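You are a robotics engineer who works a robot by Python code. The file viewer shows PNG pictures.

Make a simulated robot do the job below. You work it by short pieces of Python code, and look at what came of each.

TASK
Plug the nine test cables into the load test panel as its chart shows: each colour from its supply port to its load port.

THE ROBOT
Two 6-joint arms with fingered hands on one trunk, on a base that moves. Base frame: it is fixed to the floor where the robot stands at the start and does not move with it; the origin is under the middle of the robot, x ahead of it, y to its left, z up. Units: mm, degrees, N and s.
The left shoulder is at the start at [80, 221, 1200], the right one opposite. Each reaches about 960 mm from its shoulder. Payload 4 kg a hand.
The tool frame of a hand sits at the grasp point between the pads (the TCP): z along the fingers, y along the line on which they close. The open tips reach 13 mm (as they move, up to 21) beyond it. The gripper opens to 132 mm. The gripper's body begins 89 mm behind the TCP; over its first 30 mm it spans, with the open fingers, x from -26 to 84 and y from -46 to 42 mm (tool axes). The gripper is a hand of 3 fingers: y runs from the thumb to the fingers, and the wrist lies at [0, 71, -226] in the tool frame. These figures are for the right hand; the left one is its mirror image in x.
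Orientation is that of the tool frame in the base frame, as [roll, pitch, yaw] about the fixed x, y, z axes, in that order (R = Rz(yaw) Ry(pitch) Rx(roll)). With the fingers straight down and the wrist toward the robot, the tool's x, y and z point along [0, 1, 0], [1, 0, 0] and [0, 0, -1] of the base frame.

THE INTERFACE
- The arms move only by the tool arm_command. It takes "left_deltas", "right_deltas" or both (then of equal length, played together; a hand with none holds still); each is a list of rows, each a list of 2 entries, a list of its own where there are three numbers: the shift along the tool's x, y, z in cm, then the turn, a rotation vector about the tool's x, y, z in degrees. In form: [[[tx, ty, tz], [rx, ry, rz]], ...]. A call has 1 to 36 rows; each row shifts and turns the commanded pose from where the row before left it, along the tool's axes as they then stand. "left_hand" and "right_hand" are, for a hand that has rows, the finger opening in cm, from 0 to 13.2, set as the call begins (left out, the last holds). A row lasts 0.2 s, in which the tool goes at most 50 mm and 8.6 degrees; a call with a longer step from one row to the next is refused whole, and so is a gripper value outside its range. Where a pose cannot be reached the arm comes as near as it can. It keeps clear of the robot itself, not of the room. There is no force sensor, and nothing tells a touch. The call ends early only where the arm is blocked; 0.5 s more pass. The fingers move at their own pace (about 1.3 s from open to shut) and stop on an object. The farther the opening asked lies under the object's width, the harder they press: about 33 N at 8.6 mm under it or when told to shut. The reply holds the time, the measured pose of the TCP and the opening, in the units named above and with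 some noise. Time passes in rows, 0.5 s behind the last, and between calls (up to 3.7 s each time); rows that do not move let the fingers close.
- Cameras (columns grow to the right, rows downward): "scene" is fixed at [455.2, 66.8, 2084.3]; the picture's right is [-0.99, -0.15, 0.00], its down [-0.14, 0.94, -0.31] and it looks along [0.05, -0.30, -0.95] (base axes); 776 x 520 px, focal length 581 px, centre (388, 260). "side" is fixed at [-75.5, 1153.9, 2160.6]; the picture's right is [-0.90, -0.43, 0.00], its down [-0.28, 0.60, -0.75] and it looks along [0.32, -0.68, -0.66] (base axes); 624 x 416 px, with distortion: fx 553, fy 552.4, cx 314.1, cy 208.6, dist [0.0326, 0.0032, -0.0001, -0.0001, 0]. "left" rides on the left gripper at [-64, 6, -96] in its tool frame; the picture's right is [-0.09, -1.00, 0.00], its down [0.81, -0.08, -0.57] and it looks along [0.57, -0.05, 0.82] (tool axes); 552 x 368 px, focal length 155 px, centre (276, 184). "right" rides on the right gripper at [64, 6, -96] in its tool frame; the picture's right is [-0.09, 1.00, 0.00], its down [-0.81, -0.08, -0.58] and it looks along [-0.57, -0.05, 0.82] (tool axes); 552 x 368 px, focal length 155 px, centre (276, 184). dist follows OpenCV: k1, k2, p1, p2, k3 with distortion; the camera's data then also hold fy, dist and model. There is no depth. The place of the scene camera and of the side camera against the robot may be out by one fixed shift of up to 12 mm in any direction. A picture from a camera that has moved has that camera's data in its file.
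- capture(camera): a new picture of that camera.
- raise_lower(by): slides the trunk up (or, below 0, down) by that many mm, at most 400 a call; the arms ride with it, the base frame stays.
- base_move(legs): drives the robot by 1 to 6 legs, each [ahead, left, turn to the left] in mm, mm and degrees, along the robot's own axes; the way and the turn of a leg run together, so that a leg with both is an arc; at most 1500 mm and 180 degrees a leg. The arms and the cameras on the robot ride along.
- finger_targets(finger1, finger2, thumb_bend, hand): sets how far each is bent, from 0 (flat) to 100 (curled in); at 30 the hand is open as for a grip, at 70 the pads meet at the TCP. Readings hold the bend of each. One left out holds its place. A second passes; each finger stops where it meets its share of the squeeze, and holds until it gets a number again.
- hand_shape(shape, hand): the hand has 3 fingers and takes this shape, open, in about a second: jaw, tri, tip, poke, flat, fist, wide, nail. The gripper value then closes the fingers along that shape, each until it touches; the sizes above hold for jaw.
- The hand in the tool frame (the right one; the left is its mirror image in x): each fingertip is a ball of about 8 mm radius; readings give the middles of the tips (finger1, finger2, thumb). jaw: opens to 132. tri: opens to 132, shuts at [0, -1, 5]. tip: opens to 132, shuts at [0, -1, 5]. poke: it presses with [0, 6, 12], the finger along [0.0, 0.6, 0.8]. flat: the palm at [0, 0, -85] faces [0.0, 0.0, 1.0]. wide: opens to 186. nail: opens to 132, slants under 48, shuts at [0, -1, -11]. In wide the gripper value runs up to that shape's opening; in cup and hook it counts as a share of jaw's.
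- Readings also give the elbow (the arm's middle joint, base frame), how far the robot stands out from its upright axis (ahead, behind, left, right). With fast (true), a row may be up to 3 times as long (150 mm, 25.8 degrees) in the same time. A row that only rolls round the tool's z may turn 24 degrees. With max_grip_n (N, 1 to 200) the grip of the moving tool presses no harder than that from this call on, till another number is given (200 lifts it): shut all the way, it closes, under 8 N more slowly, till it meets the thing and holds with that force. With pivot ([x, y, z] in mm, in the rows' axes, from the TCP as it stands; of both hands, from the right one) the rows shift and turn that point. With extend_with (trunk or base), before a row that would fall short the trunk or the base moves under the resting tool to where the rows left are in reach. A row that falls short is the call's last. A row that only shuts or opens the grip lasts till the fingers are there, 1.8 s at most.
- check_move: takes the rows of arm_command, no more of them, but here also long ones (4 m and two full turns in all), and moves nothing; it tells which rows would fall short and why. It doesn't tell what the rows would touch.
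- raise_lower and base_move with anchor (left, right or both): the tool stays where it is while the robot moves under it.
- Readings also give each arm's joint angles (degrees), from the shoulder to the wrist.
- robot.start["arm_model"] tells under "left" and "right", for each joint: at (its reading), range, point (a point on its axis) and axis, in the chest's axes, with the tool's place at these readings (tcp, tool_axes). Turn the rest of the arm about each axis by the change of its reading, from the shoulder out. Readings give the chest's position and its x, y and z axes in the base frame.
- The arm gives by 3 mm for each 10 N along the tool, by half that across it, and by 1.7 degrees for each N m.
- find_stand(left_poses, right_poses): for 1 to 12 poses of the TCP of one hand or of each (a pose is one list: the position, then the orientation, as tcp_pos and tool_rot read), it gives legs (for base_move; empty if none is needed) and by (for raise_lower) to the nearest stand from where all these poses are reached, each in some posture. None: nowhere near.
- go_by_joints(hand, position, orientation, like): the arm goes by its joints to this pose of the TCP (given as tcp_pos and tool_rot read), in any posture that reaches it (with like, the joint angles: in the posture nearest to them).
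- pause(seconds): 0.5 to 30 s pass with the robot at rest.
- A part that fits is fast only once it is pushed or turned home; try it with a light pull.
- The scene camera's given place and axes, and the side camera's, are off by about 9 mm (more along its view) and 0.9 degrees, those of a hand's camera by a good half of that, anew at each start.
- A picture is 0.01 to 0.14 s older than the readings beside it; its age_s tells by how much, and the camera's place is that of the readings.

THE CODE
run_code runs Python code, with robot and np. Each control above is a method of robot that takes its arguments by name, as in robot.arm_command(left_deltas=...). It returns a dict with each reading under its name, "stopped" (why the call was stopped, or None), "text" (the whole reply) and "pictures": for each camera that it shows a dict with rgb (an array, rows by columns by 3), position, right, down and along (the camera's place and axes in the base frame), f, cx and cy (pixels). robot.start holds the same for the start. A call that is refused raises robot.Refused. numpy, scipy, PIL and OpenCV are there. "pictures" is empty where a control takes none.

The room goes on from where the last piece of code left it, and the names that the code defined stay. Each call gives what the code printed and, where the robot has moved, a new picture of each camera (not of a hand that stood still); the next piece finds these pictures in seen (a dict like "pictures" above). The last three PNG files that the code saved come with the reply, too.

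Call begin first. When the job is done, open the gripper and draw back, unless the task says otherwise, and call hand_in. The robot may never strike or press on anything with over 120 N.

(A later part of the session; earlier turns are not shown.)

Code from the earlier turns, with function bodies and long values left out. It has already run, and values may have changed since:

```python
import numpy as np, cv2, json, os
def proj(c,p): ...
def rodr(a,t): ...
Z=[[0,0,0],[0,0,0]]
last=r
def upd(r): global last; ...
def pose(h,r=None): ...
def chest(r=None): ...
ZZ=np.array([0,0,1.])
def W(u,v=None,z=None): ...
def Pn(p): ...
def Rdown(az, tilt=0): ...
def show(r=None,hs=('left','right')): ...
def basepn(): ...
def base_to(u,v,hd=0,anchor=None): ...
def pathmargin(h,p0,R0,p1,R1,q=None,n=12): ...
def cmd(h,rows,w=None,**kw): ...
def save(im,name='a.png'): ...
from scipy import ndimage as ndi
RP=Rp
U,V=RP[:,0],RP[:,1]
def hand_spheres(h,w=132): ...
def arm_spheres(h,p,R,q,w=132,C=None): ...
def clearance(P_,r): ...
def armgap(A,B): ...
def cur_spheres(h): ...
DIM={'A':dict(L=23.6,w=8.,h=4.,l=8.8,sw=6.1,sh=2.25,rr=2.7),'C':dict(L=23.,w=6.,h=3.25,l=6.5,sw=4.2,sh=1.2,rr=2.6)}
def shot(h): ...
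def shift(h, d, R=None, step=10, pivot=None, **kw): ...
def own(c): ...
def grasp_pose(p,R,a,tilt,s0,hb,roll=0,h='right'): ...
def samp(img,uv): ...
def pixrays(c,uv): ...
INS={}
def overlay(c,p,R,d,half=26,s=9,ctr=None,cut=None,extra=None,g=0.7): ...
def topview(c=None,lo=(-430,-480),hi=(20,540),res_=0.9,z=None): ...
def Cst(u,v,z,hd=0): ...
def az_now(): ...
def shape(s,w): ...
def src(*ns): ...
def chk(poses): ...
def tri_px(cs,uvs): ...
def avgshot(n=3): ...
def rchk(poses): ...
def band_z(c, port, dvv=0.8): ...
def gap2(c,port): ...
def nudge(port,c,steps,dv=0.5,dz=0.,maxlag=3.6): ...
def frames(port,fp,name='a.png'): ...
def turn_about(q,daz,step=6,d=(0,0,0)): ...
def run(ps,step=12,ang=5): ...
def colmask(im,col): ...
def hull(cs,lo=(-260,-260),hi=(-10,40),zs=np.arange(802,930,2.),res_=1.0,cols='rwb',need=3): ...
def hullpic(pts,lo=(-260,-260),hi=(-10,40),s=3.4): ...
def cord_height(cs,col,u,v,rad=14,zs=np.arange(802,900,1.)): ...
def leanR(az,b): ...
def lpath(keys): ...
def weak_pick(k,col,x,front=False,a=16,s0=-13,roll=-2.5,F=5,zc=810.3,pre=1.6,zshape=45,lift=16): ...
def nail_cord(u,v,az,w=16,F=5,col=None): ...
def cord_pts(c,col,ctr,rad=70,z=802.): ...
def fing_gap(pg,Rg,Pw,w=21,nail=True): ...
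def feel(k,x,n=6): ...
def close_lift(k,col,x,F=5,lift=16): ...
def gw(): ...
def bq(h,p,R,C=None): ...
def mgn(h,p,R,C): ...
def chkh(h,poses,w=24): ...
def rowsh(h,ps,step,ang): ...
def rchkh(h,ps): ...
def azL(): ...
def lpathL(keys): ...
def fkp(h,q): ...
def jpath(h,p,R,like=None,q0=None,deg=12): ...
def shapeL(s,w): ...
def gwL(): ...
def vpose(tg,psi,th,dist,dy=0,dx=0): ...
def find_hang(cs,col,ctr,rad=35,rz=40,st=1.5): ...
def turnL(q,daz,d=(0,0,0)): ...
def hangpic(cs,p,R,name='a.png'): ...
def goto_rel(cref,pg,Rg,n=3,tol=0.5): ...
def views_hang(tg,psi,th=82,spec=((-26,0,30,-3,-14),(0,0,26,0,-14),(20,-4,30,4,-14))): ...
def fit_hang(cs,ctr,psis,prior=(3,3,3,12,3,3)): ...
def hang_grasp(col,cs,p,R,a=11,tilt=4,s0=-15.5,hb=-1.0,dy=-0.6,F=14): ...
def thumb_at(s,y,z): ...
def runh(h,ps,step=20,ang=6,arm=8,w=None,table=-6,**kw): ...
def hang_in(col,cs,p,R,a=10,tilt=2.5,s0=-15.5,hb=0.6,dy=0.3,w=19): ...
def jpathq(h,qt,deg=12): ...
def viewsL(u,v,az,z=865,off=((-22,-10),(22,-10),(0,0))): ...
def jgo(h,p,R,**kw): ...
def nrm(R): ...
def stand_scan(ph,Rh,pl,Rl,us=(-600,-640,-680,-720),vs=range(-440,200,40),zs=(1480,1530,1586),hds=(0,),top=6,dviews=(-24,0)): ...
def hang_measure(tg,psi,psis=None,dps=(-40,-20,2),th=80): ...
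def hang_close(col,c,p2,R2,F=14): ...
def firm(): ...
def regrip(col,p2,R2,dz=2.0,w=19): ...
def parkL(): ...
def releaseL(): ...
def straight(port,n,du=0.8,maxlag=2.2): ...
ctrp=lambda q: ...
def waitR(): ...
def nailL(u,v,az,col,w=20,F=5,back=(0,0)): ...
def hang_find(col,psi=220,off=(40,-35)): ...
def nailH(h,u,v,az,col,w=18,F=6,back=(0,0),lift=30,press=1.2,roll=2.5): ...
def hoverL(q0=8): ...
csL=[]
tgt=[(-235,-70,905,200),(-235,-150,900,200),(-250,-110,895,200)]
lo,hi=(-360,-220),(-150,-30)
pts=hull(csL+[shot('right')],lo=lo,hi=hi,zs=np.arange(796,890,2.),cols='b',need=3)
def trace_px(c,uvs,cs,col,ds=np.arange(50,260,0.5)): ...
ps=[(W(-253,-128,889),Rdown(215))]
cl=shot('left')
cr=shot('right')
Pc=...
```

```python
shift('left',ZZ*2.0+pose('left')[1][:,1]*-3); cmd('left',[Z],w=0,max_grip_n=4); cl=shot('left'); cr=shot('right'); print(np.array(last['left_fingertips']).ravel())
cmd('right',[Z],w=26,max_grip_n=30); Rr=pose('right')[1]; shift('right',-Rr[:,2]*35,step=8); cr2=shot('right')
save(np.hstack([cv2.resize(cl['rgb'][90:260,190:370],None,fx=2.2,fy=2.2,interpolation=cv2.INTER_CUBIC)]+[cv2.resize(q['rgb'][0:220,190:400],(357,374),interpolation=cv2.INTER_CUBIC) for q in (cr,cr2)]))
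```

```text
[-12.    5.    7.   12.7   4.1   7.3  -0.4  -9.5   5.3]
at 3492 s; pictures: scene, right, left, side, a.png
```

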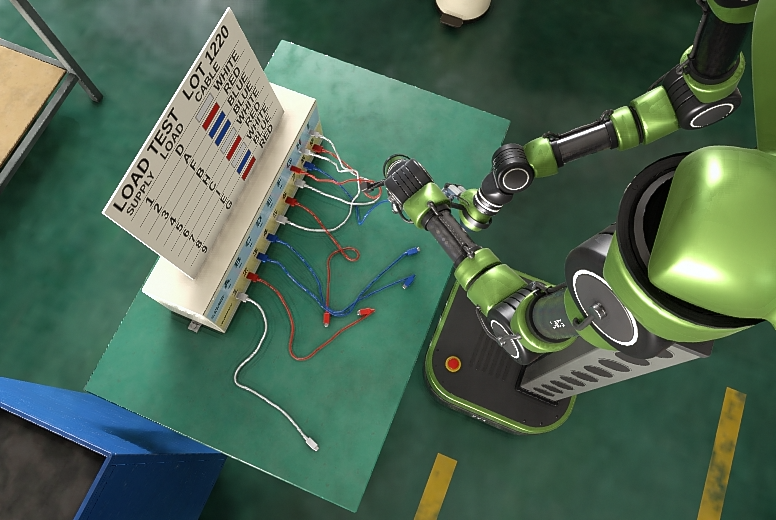

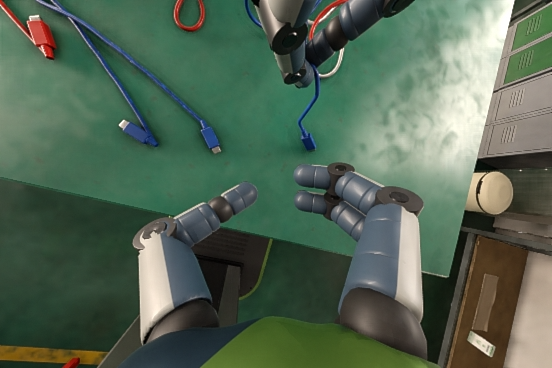

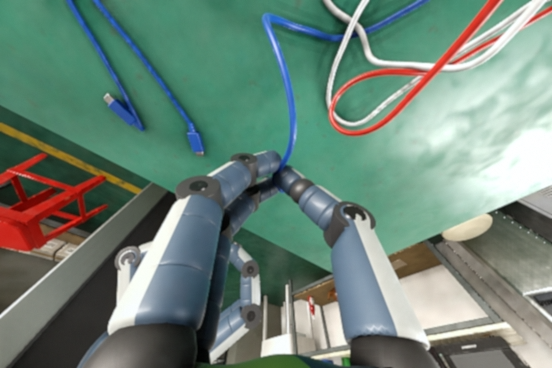

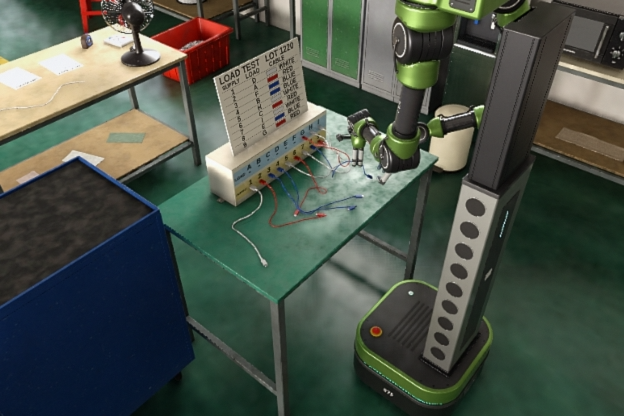

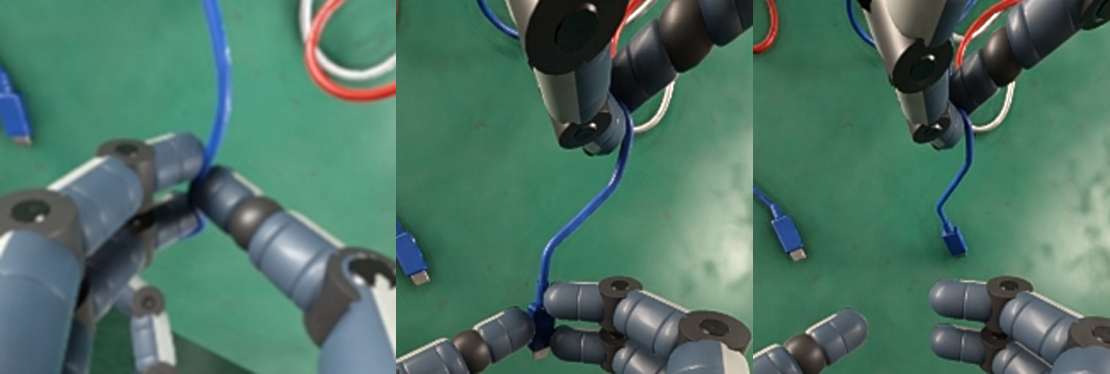

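```python
def to_hang(dL,az=None,base=None):
    runh('right',[(pose('right')[0]+RP@[5,-110,55],pose('right')[1])],step=30); shape('jaw',30)
    pl,Rl=pose('left'); runh('left',[(pl+RP@np.array(dL,float),Rl if az is None else Rdown(az))],step=10)
    if base: base_to(*base,anchor='left')
to_hang((18,25,70),az=212,base=(-715,-120))
cs,ct=hang_find('b',psi=215,off=(40,-75)); ph,Rh=fit_hang(cs,ct+ZZ*2,(170,215,260,305),prior=(5,5,5,20,15,15)); hangpic(cs,ph,Rh,'b.png')
```

```text
[-266.81 -124.19  886.3 ] [-253.31 -127.19  872.8 ] 0.7612294921159941
0.615 [-255.4 -128.1  861.7] axis [ 0.  0. -1.] normal 153
0.669 [-254.7 -127.8  861.1] axis [ 0.03  0.02 -1.  ] normal 332
0.749 [-253.5 -127.9  860.6] axis [ 0.05  0.02 -1.  ] normal 183
at 3506 s; pictures: scene, right, left, side, a.png, b.png
```

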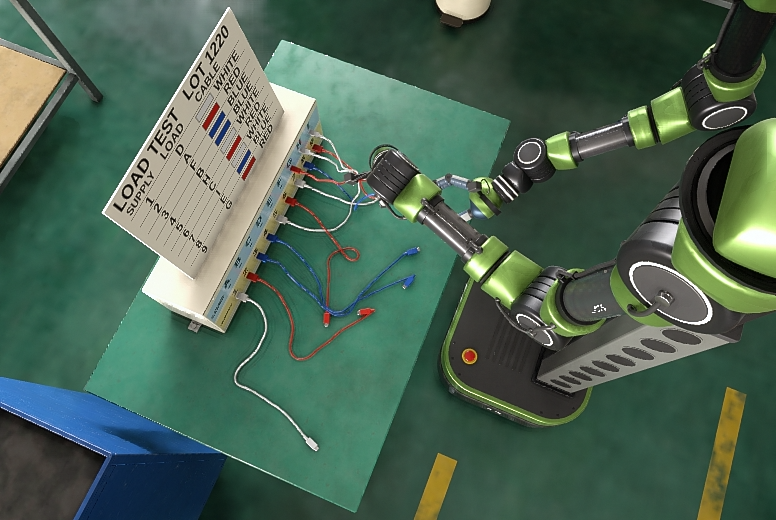

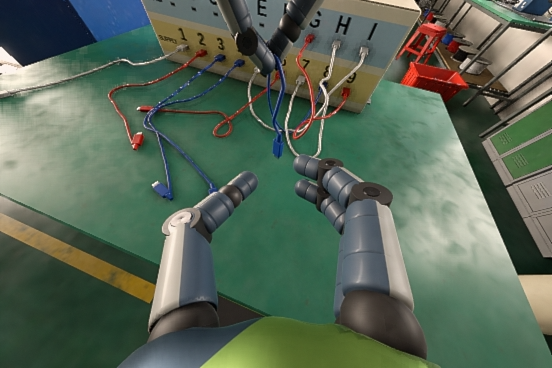

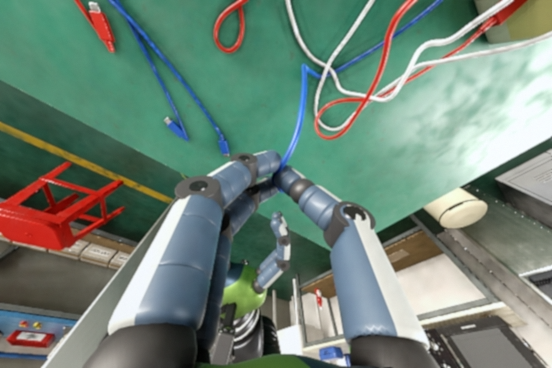

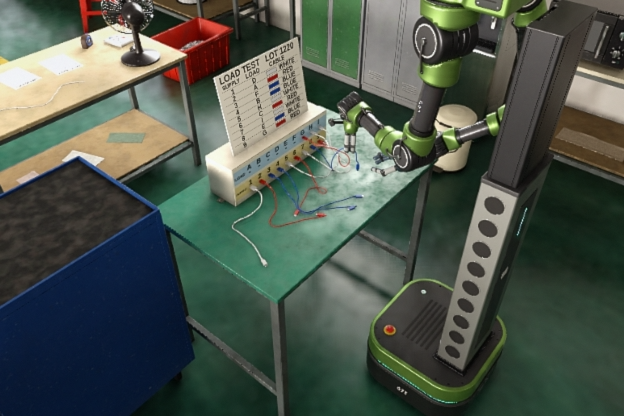

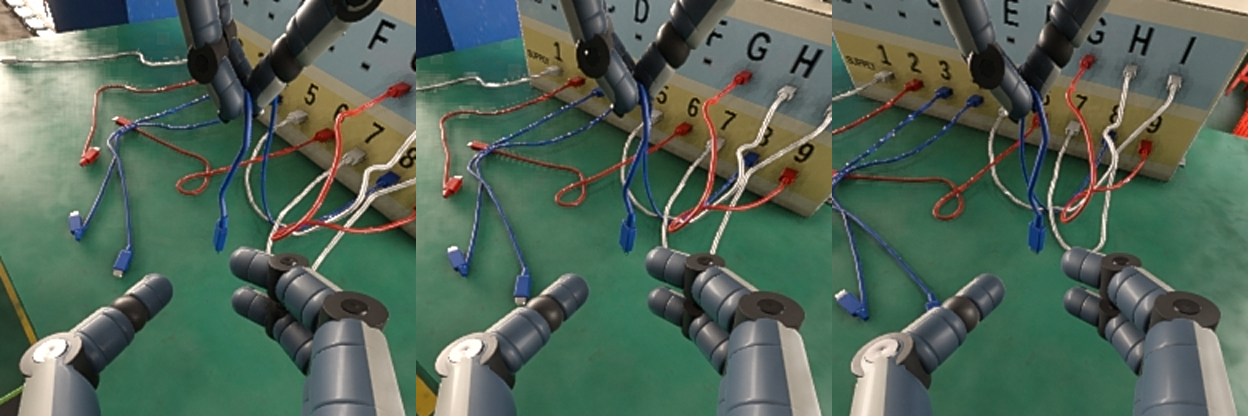

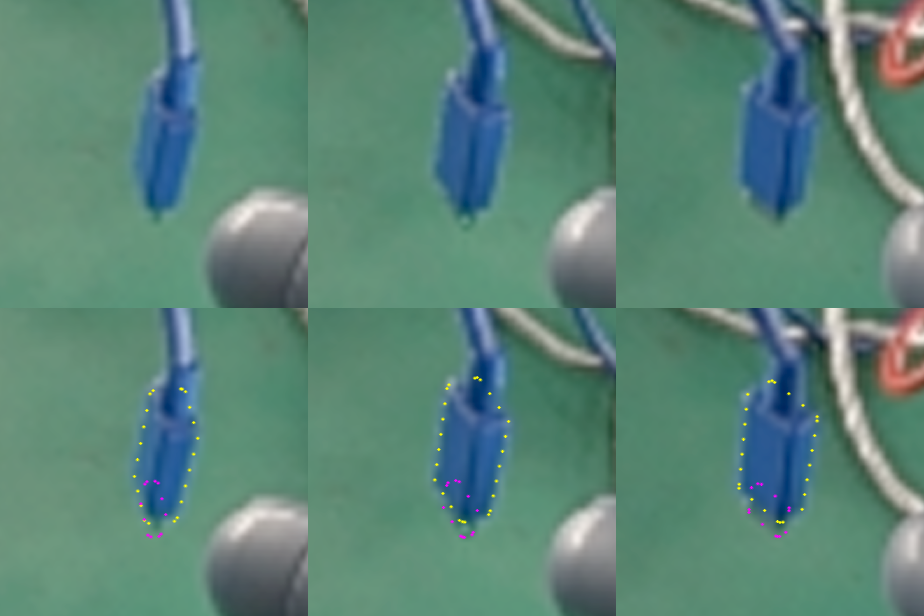

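```python
def try_turn(ph,Rh,da,le,d=(0,0,0)):
    pl,Rl=turnL(ph,da+1e-3,d=d)[-1]; Rl=rodr(V,-np.radians(le))@Rl; Rn=rodr([0,0,1],np.radians(da))@Rh
    if not 140<nrm(Rn)<320: Rn=Rn@rodr([1,0,0],np.pi)
    return pl,Rl,ph+RP@np.array(d,float),Rn
for da,le in ((0,0),(15,0),(-80,0),(-80,15),(-95,0),(-95,20)):
    pl,Rl,pn,Rn=try_turn(ph,Rh,da,le,d=(0,20,15)); print(da,le,round(nrm(Rn)),stand_scan(pn,Rn,pl,Rl,top=3,dviews=(-20,20) if nrm(Rn)<235 and nrm(Rn)>185 else ((-35,0) if nrm(Rn)>200 else (0,35))))
```

```text
0 0 153 [(9, -720, 80, 1530, 0), (9, -720, 80, 1480, 0), (5, -720, 80, 1586, 0)]
15 0 168 [(3, -720, -40, 1586, 0), (3, -720, -40, 1530, 0), (3, -720, -40, 1480, 0)]
-80 0 253 [(7, -680, -80, 1530, 0), (4, -600, -120, 1530, 0), (4, -640, -80, 1530, 0)]
-80 15 253 [(12, -600, -160, 1530, 0), (11, -680, -120, 1530, 0), (10, -640, -160, 1530, 0)]
-95 0 238 [(11, -600, -40, 1586, 0), (9, -720, 0, 1530, 0), (7, -600, -80, 1586, 0)]
-95 20 238 [(15, -600, -80, 1586, 0), (12, -720, -40, 1530, 0), (12, -720, -80, 1530, 0)]
at 3506 s; pictures: none, as the robot has not moved
```

```python
runh('right',[vpose(ph+RP@[-15,-70,15],222,65,70,0,-15)]); upd(robot.raise_lower(by=-50,anchor='both')); base_to(-720,-60,anchor='left')
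ps=[try_turn(ph,Rh,-95*s,20*s,d=(0,20*s,15*s))[:2] for s in (0.2,0.4,0.6,0.8,1)]; print(chkh('left',ps)); runh('left',ps,ang=4,step=10); upd(robot.pause(seconds=2))
def refind(col,tg,psi,dps=(-18,2),rad=25,rz=20,psis=None):
    cs=[]
    for dp,dx in zip(dps,(-12,-20,-12)):
        runh('right',[vpose(tg,psi+dp,72,55,0,dx)]); cs.append(avgshot(2))
    ct,s_=find_hang(cs,col,tg,rad=rad,rz=rz); print(Pn(tg),Pn(ct),s_); ph,Rh=fit_hang(cs,ct+ZZ*2,psis or (psi-45,psi,psi+45,psi+90),prior=(5,5,5,20,15,15)); hangpic(cs,ph,Rh,'b.png'); return ph,Rh
ph,Rh=refind('b',ph+RP@[0,20,15+12],235,dps=(-25,2))
```

```text
{'joint': 11, 'table': 147, 'panel': 173, 'arm': 58}
[-255.4  -108.09  888.7 ] [-239.9  -103.09  876.2 ] 0.6882966591330648
0.841 [-241.6 -104.3  870. ] axis [ 0.01 -0.   -1.  ] normal 326
0.898 [-237.5 -102.6  864.3] axis [ 0.11  0.03 -0.99] normal 200
0.944 [-239.3 -103.   867.6] axis [ 0.08  0.04 -1.  ] normal 193
at 3522 s; pictures: scene, right, left, side, b.png
```

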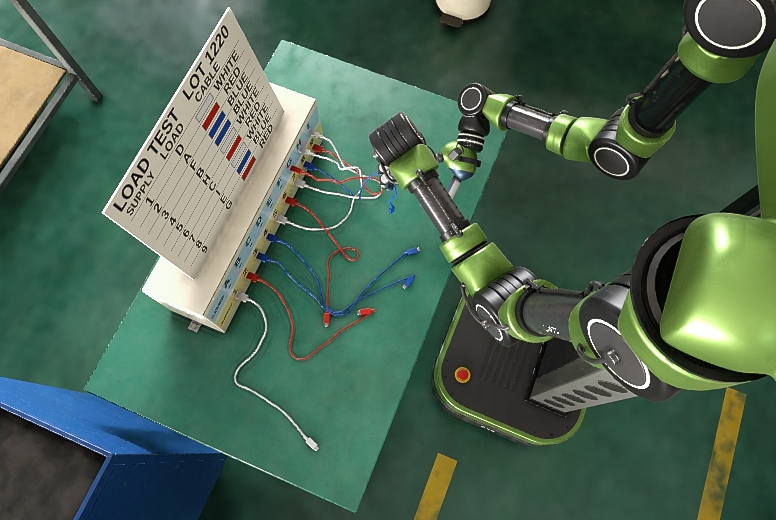

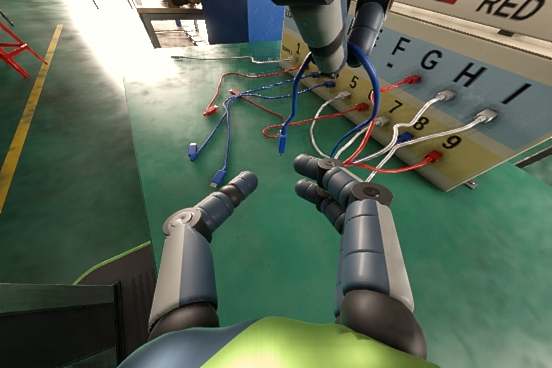

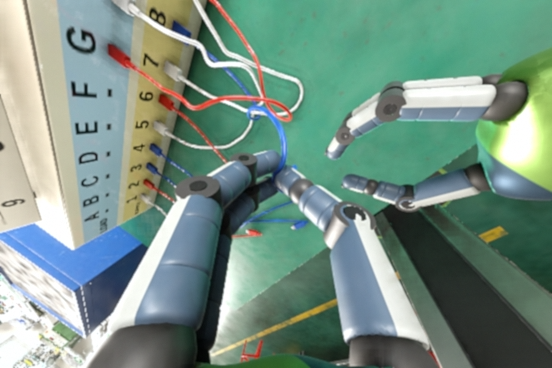

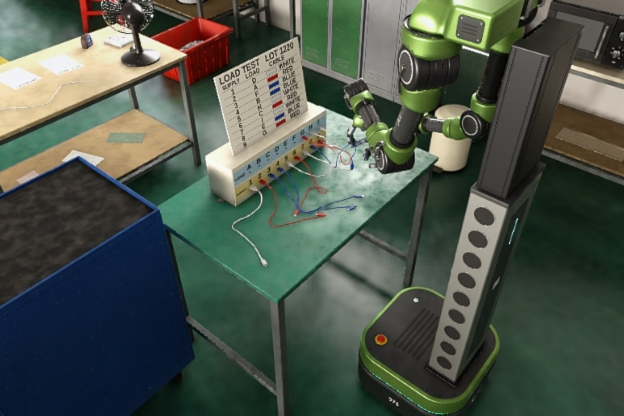

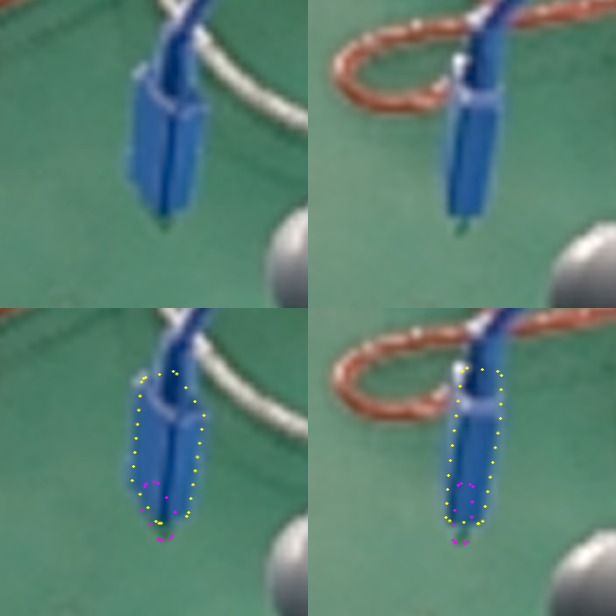

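```python
pl,Rl=pose('left'); print(Pn(pl),azL()); ps=[(pl+RP@[0,5,0],leanR(140,12)),(pl+RP@[-5,15,0],leanR(160,4))]; print(chkh('left',ps)); runh('left',ps,ang=4,step=10); upd(robot.pause(seconds=2))
ph,Rh=refind('b',ph+RP@[-15,0,12],230,dps=(-25,2),rad=30)
```

```text
[-236.02 -130.92  976.2 ] 115.80926365495952
{'joint': 11, 'table': 157, 'panel': 190, 'arm': 40}
[-256.56 -104.3   882.01] [-271.56 -111.8   889.01] 0.6303694501134112
0.786 [-271.7 -111.1  877.5] axis [ 0.03  0.03 -1.  ] normal 328
0.918 [-270.8 -111.   878.3] axis [ 0.08  0.04 -1.  ] normal 190
0.930 [-269.4 -109.6  877.5] axis [ 0.12  0.08 -0.99] normal 204
at 3531 s; pictures: scene, right, left, side, b.png
```

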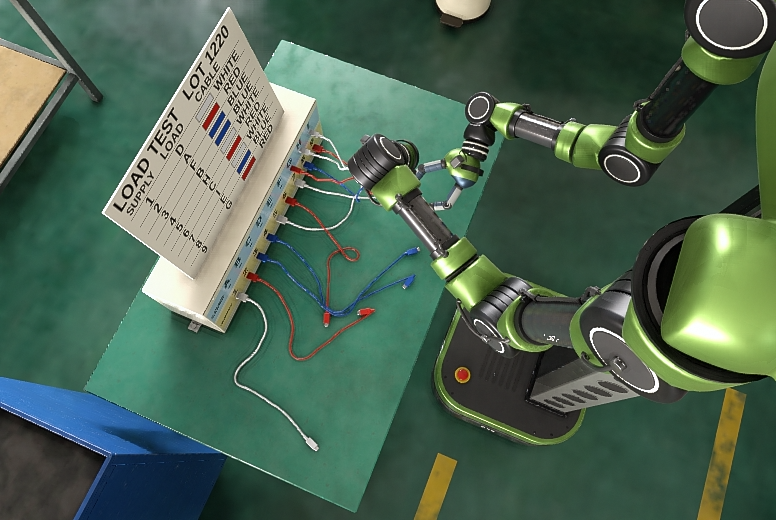

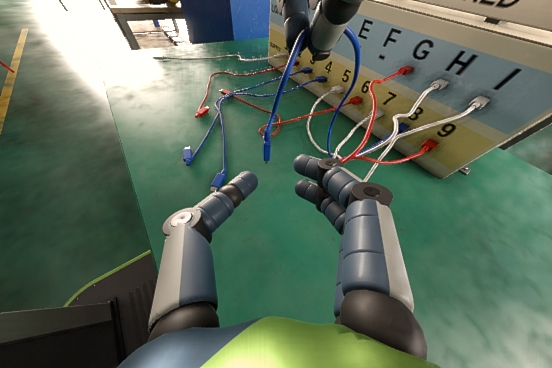

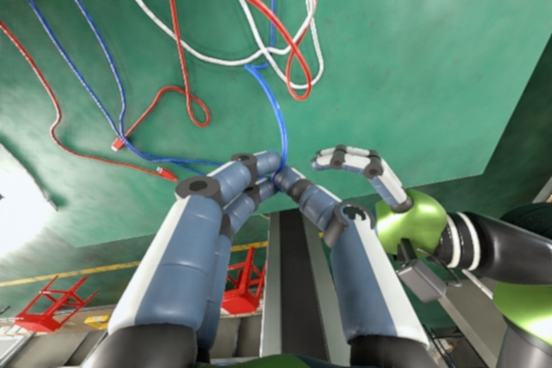

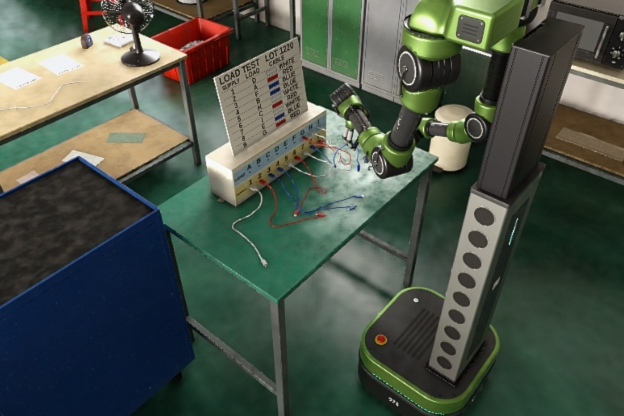

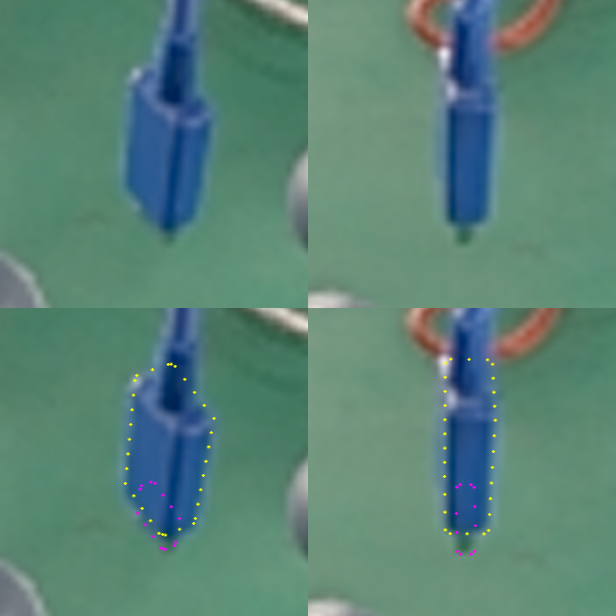

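```python
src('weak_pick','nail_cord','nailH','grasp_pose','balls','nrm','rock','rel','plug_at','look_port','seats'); print(DIM,INS); show(); print(basepn(), Pn(ph), nrm(Rh))
cr=shot('right'); cl=shot('left'); save(np.hstack([cr['rgb'],cl['rgb']]),'a.png'); save(topview(),'b.png')
```

```text
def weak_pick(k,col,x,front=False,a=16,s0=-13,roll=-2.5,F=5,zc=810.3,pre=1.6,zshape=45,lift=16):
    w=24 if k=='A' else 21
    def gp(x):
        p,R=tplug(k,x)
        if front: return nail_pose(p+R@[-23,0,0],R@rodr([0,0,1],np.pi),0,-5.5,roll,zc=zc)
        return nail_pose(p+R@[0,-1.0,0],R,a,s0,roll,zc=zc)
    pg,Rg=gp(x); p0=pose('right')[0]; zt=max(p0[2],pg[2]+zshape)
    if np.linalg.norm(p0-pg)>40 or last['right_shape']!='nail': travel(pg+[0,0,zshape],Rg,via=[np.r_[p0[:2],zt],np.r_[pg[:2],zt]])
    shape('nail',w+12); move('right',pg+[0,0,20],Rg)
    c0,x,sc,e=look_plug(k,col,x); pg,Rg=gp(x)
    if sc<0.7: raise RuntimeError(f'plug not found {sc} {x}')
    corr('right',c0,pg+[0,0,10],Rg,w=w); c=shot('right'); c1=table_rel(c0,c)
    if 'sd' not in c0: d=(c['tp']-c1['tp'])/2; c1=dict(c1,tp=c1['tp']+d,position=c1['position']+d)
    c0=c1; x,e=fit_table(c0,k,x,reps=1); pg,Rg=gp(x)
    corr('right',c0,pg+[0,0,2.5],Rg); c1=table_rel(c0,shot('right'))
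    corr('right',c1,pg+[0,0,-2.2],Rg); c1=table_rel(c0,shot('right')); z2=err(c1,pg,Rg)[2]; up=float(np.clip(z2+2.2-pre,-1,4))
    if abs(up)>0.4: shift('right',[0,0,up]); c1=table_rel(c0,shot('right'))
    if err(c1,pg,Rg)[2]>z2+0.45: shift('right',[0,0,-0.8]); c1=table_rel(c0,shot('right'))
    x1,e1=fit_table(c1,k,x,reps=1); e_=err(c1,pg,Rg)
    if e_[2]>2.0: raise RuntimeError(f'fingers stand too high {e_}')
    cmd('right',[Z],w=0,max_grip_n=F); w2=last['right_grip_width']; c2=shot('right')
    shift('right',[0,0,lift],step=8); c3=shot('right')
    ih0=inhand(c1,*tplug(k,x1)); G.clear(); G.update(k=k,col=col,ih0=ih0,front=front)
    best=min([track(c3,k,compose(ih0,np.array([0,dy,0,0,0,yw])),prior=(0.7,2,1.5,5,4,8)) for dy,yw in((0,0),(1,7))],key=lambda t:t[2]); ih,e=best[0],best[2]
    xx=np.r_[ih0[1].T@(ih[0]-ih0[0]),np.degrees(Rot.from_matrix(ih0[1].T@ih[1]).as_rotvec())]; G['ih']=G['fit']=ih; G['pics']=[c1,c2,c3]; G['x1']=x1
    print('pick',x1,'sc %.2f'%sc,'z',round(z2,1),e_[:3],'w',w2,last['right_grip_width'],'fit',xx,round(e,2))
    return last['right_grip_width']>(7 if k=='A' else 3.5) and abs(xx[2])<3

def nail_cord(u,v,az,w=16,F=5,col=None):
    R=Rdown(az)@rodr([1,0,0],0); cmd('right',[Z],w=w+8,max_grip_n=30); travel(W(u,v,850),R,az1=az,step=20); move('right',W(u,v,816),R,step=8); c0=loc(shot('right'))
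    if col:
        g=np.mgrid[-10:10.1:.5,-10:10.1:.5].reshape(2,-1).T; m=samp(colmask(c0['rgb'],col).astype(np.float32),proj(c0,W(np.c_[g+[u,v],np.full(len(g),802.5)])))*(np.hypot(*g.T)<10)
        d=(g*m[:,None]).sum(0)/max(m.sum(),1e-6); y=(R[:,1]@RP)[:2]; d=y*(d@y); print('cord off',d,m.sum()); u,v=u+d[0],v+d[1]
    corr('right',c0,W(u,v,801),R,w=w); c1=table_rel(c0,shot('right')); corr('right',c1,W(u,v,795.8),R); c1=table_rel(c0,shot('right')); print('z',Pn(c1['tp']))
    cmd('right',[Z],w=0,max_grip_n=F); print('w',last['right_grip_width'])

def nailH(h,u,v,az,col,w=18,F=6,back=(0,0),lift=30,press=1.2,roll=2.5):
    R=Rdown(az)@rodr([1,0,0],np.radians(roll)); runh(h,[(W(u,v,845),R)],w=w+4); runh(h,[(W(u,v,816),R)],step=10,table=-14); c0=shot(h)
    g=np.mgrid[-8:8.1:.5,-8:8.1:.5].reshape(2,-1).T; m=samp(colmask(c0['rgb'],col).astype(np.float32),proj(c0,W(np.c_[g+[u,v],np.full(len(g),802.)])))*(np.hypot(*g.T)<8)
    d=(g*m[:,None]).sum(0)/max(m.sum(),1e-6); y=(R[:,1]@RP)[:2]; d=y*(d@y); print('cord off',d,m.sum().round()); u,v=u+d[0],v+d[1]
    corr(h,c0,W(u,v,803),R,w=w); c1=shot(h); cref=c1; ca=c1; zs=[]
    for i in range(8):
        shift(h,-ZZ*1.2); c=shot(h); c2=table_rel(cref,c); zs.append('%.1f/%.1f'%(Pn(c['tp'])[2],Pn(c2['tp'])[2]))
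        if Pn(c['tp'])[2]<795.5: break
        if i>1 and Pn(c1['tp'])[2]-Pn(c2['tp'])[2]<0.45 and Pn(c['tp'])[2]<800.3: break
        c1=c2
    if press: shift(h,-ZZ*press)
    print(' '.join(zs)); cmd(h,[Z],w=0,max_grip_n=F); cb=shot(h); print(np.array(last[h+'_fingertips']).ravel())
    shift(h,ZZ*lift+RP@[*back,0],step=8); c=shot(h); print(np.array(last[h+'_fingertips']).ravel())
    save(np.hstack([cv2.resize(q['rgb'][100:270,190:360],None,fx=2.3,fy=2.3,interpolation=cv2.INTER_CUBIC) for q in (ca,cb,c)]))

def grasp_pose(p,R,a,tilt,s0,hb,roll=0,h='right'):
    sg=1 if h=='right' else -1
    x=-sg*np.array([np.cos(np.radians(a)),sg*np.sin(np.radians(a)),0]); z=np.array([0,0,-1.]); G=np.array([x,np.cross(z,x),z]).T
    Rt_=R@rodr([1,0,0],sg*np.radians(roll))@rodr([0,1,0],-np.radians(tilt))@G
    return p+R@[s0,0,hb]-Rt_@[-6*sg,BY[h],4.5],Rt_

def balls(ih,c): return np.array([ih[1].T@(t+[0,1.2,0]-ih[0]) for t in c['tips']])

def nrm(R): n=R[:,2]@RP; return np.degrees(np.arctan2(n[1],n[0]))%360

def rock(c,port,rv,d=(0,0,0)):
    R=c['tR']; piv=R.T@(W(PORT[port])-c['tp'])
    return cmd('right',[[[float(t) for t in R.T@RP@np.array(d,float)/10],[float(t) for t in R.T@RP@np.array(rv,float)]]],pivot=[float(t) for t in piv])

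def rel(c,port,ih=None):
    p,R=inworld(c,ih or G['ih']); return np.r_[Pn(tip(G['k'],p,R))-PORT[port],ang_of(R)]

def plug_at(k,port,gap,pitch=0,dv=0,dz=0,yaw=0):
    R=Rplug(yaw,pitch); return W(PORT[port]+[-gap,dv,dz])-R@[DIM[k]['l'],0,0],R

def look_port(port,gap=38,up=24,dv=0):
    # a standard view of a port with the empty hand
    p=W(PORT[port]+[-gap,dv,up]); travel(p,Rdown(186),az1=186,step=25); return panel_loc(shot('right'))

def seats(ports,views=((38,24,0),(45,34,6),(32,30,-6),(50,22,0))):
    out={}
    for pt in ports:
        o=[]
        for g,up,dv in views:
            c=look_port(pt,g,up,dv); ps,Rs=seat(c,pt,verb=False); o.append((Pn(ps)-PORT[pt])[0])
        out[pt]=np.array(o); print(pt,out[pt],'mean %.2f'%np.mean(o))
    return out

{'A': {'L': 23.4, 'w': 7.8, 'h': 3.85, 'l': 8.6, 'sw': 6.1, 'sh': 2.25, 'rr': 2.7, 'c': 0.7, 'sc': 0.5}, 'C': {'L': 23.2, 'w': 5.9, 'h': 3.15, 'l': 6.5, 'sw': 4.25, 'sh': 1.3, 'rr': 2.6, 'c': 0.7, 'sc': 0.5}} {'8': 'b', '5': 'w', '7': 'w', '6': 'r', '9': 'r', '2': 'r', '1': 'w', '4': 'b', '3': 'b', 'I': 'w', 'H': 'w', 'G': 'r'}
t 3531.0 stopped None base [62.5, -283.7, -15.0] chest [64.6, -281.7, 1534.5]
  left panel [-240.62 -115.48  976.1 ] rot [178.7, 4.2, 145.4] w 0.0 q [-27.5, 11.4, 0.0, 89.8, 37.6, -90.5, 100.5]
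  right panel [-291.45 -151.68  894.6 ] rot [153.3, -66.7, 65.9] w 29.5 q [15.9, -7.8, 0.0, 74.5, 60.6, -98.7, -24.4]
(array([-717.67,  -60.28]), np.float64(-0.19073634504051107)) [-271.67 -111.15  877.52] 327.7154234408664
at 3531 s; pictures: a.png, b.png
```

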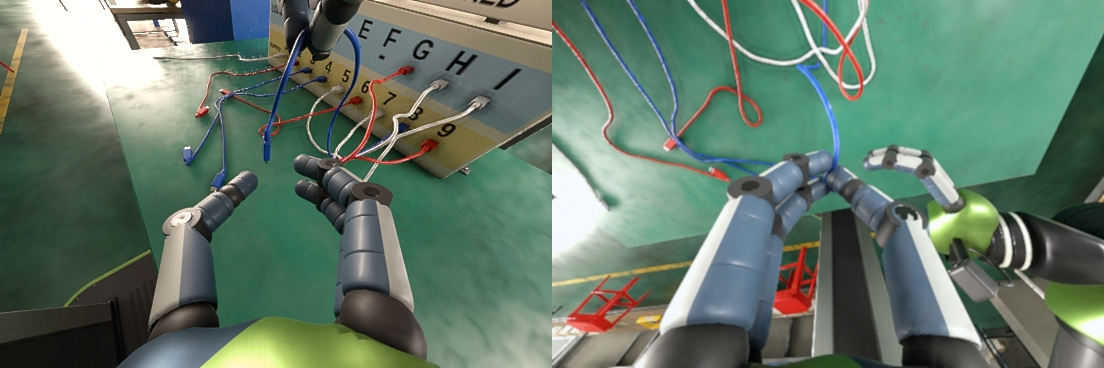

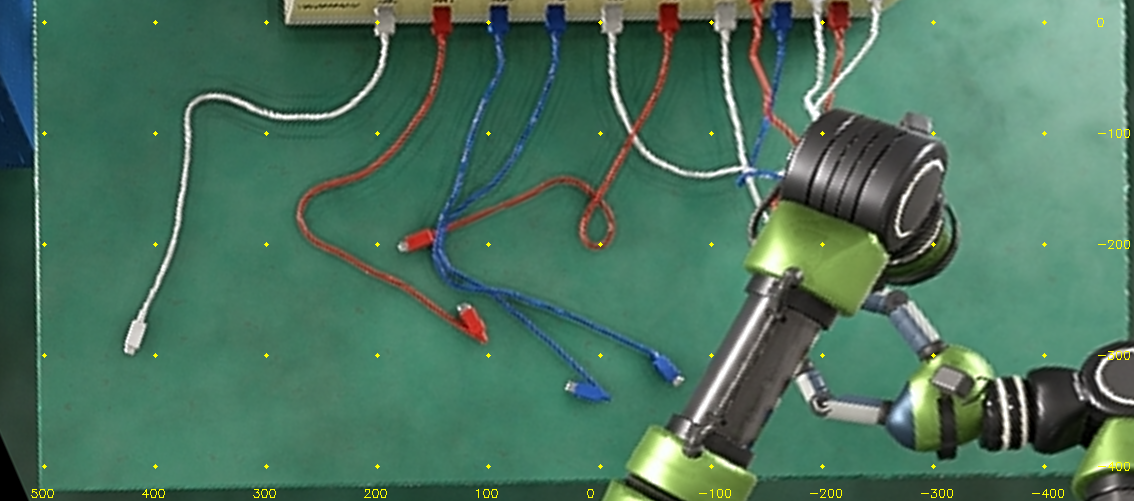

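```python
tg=ph-Rh@[12,0,0]; print(Pn(tg))
pl,Rl=pose('left'); oth=cur_spheres('left')
for th in (65,75,85):
    s=''
    for psi in range(150,320,10):
        p,R=vpose(tg,psi,th,0); m,q=mgn('right',p,R,chest())
        if q is None: s+=' %d:--'%psi; continue
        A=arm_spheres('right',p,R,q,24); s+=' %d:%d/%d/q3=%d'%(psi,m,armgap(A,oth),q[3])
    print(th,s)
```

```text
[-272.06 -111.48  889.51]
65  150:-6/38/q3=84 160:2/44/q3=88 170:46/42/q3=90 180:44/40/q3=91 190:44/38/q3=91 200:46/34/q3=90 210:49/31/q3=88 220:36/26/q3=84 230:25/19/q3=80 240:16/12/q3=75 250:8/4/q3=68 260:3/-3/q3=61 270:-1/-11/q3=52 280:-2/-18/q3=41 290:1/-24/q3=23 300:-- 310:--
75  150:10/47/q3=76 160:11/46/q3=80 170:28/44/q3=82 180:41/43/q3=84 190:44/42/q3=84 200:46/39/q3=83 210:49/37/q3=81 220:36/34/q3=77 230:25/31/q3=72 240:16/25/q3=66 250:9/18/q3=59 260:4/10/q3=49 270:2/3/q3=36 280:-- 290:-- 300:-- 310:--
85  150:21/48/q3=64 160:27/46/q3=69 170:22/45/q3=72 180:-1/44/q3=74 190:42/43/q3=75 200:48/42/q3=74 210:48/41/q3=71 220:34/39/q3=67 230:24/37/q3=62 240:15/35/q3=54 250:9/32/q3=44 260:6/28/q3=28 270:-- 280:-- 290:-- 300:-- 310:--
at 3531 s; pictures: none, as the robot has not moved
```

```python
for th in (70,78,88):
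  for psi in (148,160,170,180,190,210,238):
    p,R=vpose(tg,psi,th,0); m,q=mgn('right',p,R,chest()); print(th,psi,m,None if q is None else q.round())
print([ (j['range']) for j in robot.start['arm_model']['right']['joints']] if 'joints' in robot.start['arm_model']['right'] else robot.start['arm_model']['right'].keys())
```

```text
70 148 3 [ -54.  -11.    0.   80.  -77.  -38. -169.]
70 160 -1 [ -48.  -17.    0.   84.  -80.  -22. -173.]
70 170 -5 [-41. -20.   0.  87. -77.  -7. 177.]
70 180 44 [-31. -22.   0.  88.  84. -12.   8.]
70 190 44 [-20. -22.   0.  88.  82. -31.   1.]
70 210 49 [ -2. -17.   0.  85.  72. -65.  -7.]
70 238 18 [  7.  -4.   0.  73.  60. -97. -20.]
78 148 13 [ -56.   -9.    0.   72.  -91.  -44. -159.]
78 160 17 [ -51.  -15.    0.   77. -102.  -29. -155.]
78 170 35 [ -44.  -19.    0.   80. -129.  -15. -134.]
78 180 22 [-33. -21.   0.  82. 142. -13. -54.]
78 190 45 [-21. -21.   0.  82. 104. -30. -25.]
78 210 49 [ -0. -17.   0.  79.  81. -65. -21.]
78 238 17 [  9.  -2.   0.  65.  65. -98. -30.]
88 148 23 [ -59.   -4.    0.   60. -105.  -52. -149.]
88 160 30 [ -54.  -11.    0.   66. -120.  -39. -142.]
88 170 19 [ -47.  -15.    0.   69. -145.  -29. -123.]
88 180 -5 [-35. -18.   0.  71. 169. -26. -86.]
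88 190 36 [-22. -19.   0.  72. 128. -36. -55.]
88 210 47 [  1. -14.   0.  68.  92. -68. -39.]
88 238 16 [ 11.   2.   0.  52.  70. -99. -44.]
dict_keys(['at', 'range', 'point', 'axis', 'slides', 'tcp', 'tool_axes'])
at 3531 s; pictures: none, as the robot has not moved
```

```python
Rf=Rh@rodr([1,0,0],np.pi); print(nrm(Rf))
pg,Rg=grasp_pose(ph,Rf,10,2.5,-15.5,0.5)
for u in (-720,-760,-800):
  for v in (0,60,120,180):
    for z in (1480,1536):
        C=Cst(u,v,z); ml,ql=mgn('left',pl,Rl,C); m,q=mgn('right',pg,Rg,C)
        print(u,v,z,'L',ml,None if ql is None else ql.round().astype(int),'R',m,None if q is None else q.round().astype(int))
print(robot.start['arm_model']['right']['range'],robot.start['arm_model']['left']['range'])
```

```text
147.71542344086643
-720 0 1480 L 23 [-33  18   0  90  37 -92 109] R 20 [ -52  -15    0   77 -109  -47 -152]
-720 0 1536 L 30 [-33  17   0  82  37 -85 103] R 34 [ -52   -9    0   60 -118  -51 -138]
-720 60 1480 L 28 [-39  23   0  82  35 -87 111] R 29 [ -40  -21    0   82 -121  -38 -143]
-720 60 1536 L 35 [-39  23   0  73  36 -80 106] R 33 [ -40  -15    0   65 -131  -44 -130]
-720 120 1480 L 34 [-44  30   0  71  34 -81 113] R 14 [ -21  -25    0   84 -150  -28 -120]
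-720 120 1536 L 41 [-44  30   0  62  35 -74 108] R 7 [ -21  -19    0   67 -157  -37 -112]
-720 180 1480 L 41 [-48  38   0  57  33 -74 113] R 6 [  2 -26   0  85 158 -27 -76]
-720 180 1536 L 43 [-48  40   0  45  35 -65 107] R 1 [  2 -20   0  68 163 -36 -82]
-760 0 1480 L 23 [-31  23   0  82  37 -92 105] R 23 [ -44  -12    0   74 -114  -41 -149]
-760 0 1536 L 30 [-31  22   0  74  37 -85 100] R 37 [ -44   -5    0   56 -125  -46 -135]
-760 60 1480 L 29 [-36  28   0  73  36 -86 108] R 33 [ -33  -17    0   79 -128  -32 -139]
-760 60 1536 L 36 [-36  28   0  64  37 -79 102] R 25 [ -33  -10    0   61 -139  -40 -125]
-760 120 1480 L 35 [-41  35   0  62  35 -80 109] R 7 [ -17  -20    0   81 -157  -25 -114]
-760 120 1536 L 44 [-41  36   0  51  36 -71 103] R 0 [ -17  -14    0   64 -164  -34 -107]
-760 180 1480 L 43 [-45  45   0  45  35 -71 108] R 7 [  2 -21   0  82 157 -25 -75]
-760 180 1536 L 23 [-45  50   0  25  39 -60  98] R 1 [  2 -15   0  65 163 -35 -82]
-800 0 1480 L 25 [-29  29   0  73  38 -90 102] R 26 [ -39   -7    0   70 -119  -36 -146]
-800 0 1536 L 32 [-29  29   0  64  38 -83  96] R 32 [ -39    0    0   50 -132  -43 -130]
-800 60 1480 L 31 [-34  34   0  63  37 -84 103] R 30 [ -28  -12    0   75 -134  -28 -134]
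-800 60 1536 L 39 [-34  35   0  53  38 -76  97] R 18 [ -28   -5    0   56 -146  -37 -121]
-800 120 1480 L 38 [-39  42   0  50  36 -77 104] R 1 [ -14  -15    0   77 -163  -22 -110]
-800 120 1536 L 32 [-39  45   0  34  39 -67  96] R -5 [ -14   -9    0   59 -169  -33 -104]
-800 180 1480 L 19 [-43  57   0  21  38 -64  98] R 7 [  1 -16   0  78 157 -23 -74]
-800 180 1536 L -99 None R 0 [  1  -9   0  60 164 -34 -82]
[[-107.0, 107.0], [-66.0, 124.0], [0.0, 0.0], [2.0, 147.0], [-164.0, 164.0], [-115.0, 115.0], [-172.0, 172.0]] [[-107.0, 107.0], [-66.0, 124.0], [0.0, 0.0], [2.0, 147.0], [-164.0, 164.0], [-115.0, 115.0], [-172.0, 172.0]]
at 3531 s; pictures: none, as the robot has not moved
```

```python
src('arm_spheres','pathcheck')
p0,R0=pose('right'); runh('right',[(p0-R0[:,2]*60+ZZ*20,R0)],step=25)
waitR(); base_to(-760,20,anchor='left'); show(); print(basepn())
```

```text
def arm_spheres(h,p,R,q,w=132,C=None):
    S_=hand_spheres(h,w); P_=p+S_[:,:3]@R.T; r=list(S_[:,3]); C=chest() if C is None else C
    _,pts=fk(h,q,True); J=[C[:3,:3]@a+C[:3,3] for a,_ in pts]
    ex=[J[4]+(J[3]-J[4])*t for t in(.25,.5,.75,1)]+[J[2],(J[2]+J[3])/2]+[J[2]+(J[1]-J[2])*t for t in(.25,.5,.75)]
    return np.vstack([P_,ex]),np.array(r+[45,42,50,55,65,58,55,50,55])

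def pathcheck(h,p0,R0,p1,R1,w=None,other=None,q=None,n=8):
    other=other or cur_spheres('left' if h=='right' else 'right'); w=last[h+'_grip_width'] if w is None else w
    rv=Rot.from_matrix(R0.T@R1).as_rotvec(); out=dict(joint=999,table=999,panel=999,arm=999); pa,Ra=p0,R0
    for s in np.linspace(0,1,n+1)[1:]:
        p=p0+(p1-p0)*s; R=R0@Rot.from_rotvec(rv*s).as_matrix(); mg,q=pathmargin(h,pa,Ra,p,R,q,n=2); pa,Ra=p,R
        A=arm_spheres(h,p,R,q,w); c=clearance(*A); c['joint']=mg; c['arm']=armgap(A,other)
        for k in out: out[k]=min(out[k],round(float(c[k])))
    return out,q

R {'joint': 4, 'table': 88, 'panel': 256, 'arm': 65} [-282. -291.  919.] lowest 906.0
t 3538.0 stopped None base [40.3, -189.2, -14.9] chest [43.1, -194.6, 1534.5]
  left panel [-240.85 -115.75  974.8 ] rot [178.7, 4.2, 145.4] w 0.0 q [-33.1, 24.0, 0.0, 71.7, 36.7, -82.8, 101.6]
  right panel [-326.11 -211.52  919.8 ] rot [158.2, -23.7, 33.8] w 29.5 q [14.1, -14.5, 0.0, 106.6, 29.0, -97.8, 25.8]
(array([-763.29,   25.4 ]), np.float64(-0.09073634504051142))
at 3538 s; pictures: scene, right, side
```

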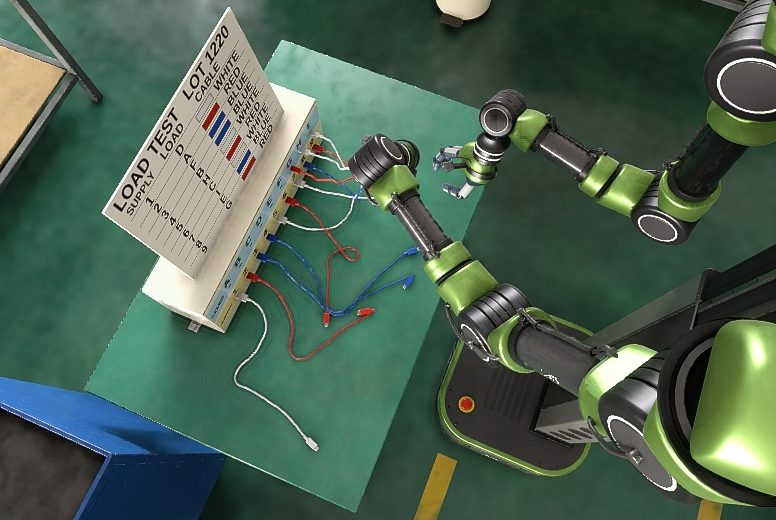

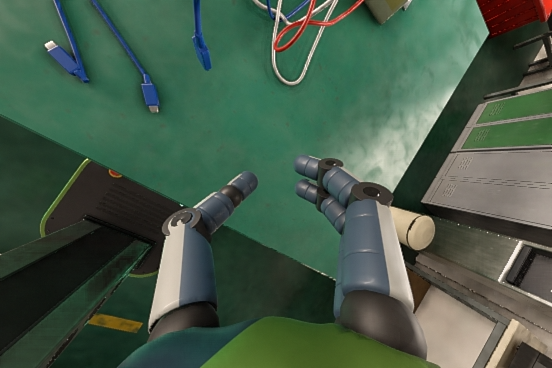

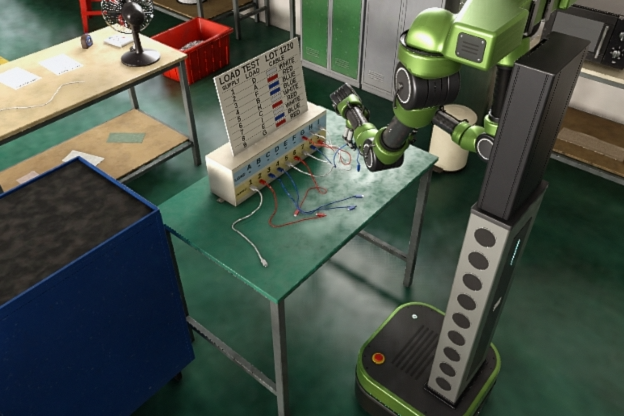

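```python
def plugline(ps,tg,w=30):
    L=np.array([tg+ZZ*z for z in range(-25,110,10)]); S_=hand_spheres('right',w); out=[]
    for p,R in ps:
        P_=p+S_[:,:3]@R.T; out.append((np.linalg.norm(P_[:,None]-L[None],axis=2)-S_[:,3:4]).min())
    return np.round(out)
pv,Rv=vpose(tg,152,72,70,0,-15); ps,qt=jpath('right',pv,Rv); print(qt.round(),chkh('right',ps)); print(plugline(ps,tg)); print(np.array([Pn(p) for p,R in ps]).round()); print(rchkh('right',ps))
```

```text
[ -50.  -21.    0.   88.  -82.  -31. -168.] {'joint': 4, 'table': 12, 'panel': 277, 'arm': 35}
[65. 62. 38. 21. 18. 31. 56. 77. 76. 72. 66. 58. 52. 53. 48. 56.]
[[-315. -201.  913.]
 [-308. -186.  906.]
 [-306. -169.  899.]
 [-309. -150.  891.]
 [-317. -132.  881.]
 [-329. -117.  870.]
 [-345. -107.  858.]
 [-360. -104.  846.]
 [-373. -107.  836.]
 [-382. -114.  830.]
 [-384. -124.  829.]
 [-380. -132.  835.]
 [-370. -134.  847.]
 [-356. -128.  865.]
 [-343. -109.  887.]
 [-336.  -78.  911.]]
every row is in reach
right fingertips at the last pose, as now bent (base frame): [[421.0, -419.0, 924.0], [411.0, -417.0, 902.0], [444.0, -382.0, 905.0]]
at 3538 s; pictures: scene, side
```

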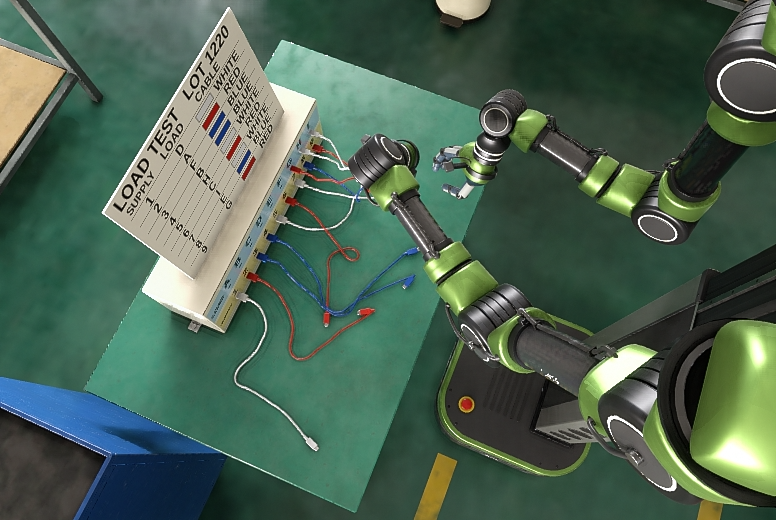

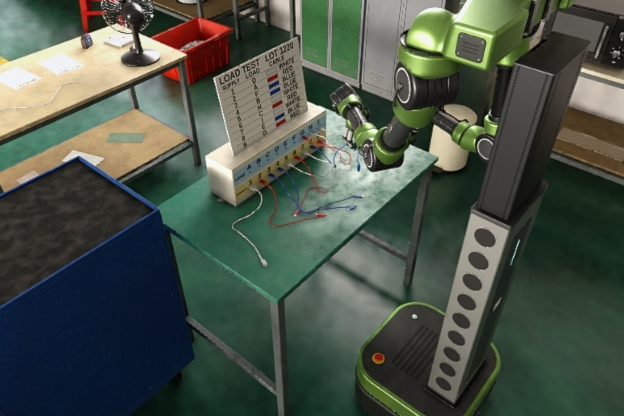

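```python
pv,Rv=vpose(tg,155,84,60,0,-15); ps,qt=jpath('right',pv,Rv); n=len(ps)
ps=[(p+RP@np.array([-22,-8,32])*np.sin(np.pi*(i+1)/n)**0.8 if i<n-1 else p,R) for i,(p,R) in enumerate(ps)]
o=chkh('right',ps); print(qt.round(),o); print(plugline(ps,tg)); t_=rchkh('right',ps); print(t_[:100])
if o['joint']>=3 and o['table']>20 and o['arm']>=20 and 'every row' in t_:
    runh('right',ps,step=25,ang=7); show(); cv=avgshot(2); save(overlay(cv,ph,Rf,DIM['C'],half=40,s=6))
```

```text
[ -50.  -17.    0.   73. -115.  -37. -144.] {'joint': 18, 'table': 19, 'panel': 294, 'arm': 44}
[ 74.  85.  71.  66.  67.  76.  91. 110. 109.  91.  68.  48.  39.  52.]
every row is in reach
right fingertips at the last pose, as now bent (base frame): [[423.0, -425.0,
at 3538 s; pictures: scene, side
```

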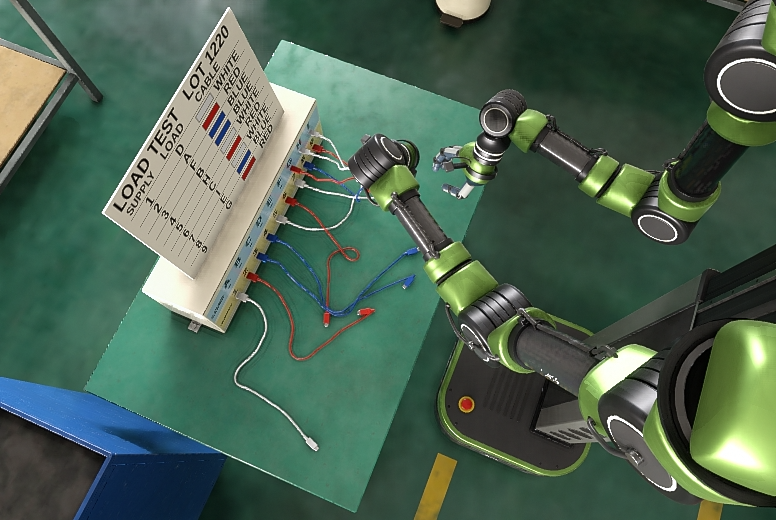

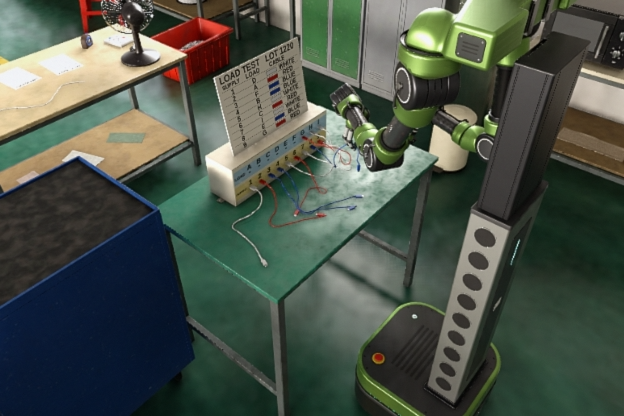

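```python
def clr(ps,h='right',w=30):
    q=None; pa,Ra=pose(h); out=[]
    for p,R in ps:
        mg,q=pathmargin(h,pa,Ra,p,R,q,n=3); pa,Ra=p,R; A=arm_spheres(h,p,R,q,w); out.append(round(float(clearance(*A)['table'])))
    return out
print(clr(ps)); print(np.array([Pn(p)[2] for p,R in ps]).round())
pg,Rg=grasp_pose(ph,Rf,10,2.5,-15.5,0.5); print(clr(ps+[(pg-Rg[:,2]*30,Rg),(pg,Rg)])[-2:], mgn('right',pg,Rg,chest()))
```

```text
[87, 76, 66, 57, 48, 41, 33, 23, 19, 18, 25, 40, 59, 76]
[911. 903. 894. 883. 872. 860. 850. 842. 840. 843. 853. 867. 883. 894.]
[64, 61] (35, array([ -40.34,   -7.  ,    0.  ,   58.4 , -129.29,  -43.58, -132.29]))
at 3538 s; pictures: none, as the robot has not moved
```

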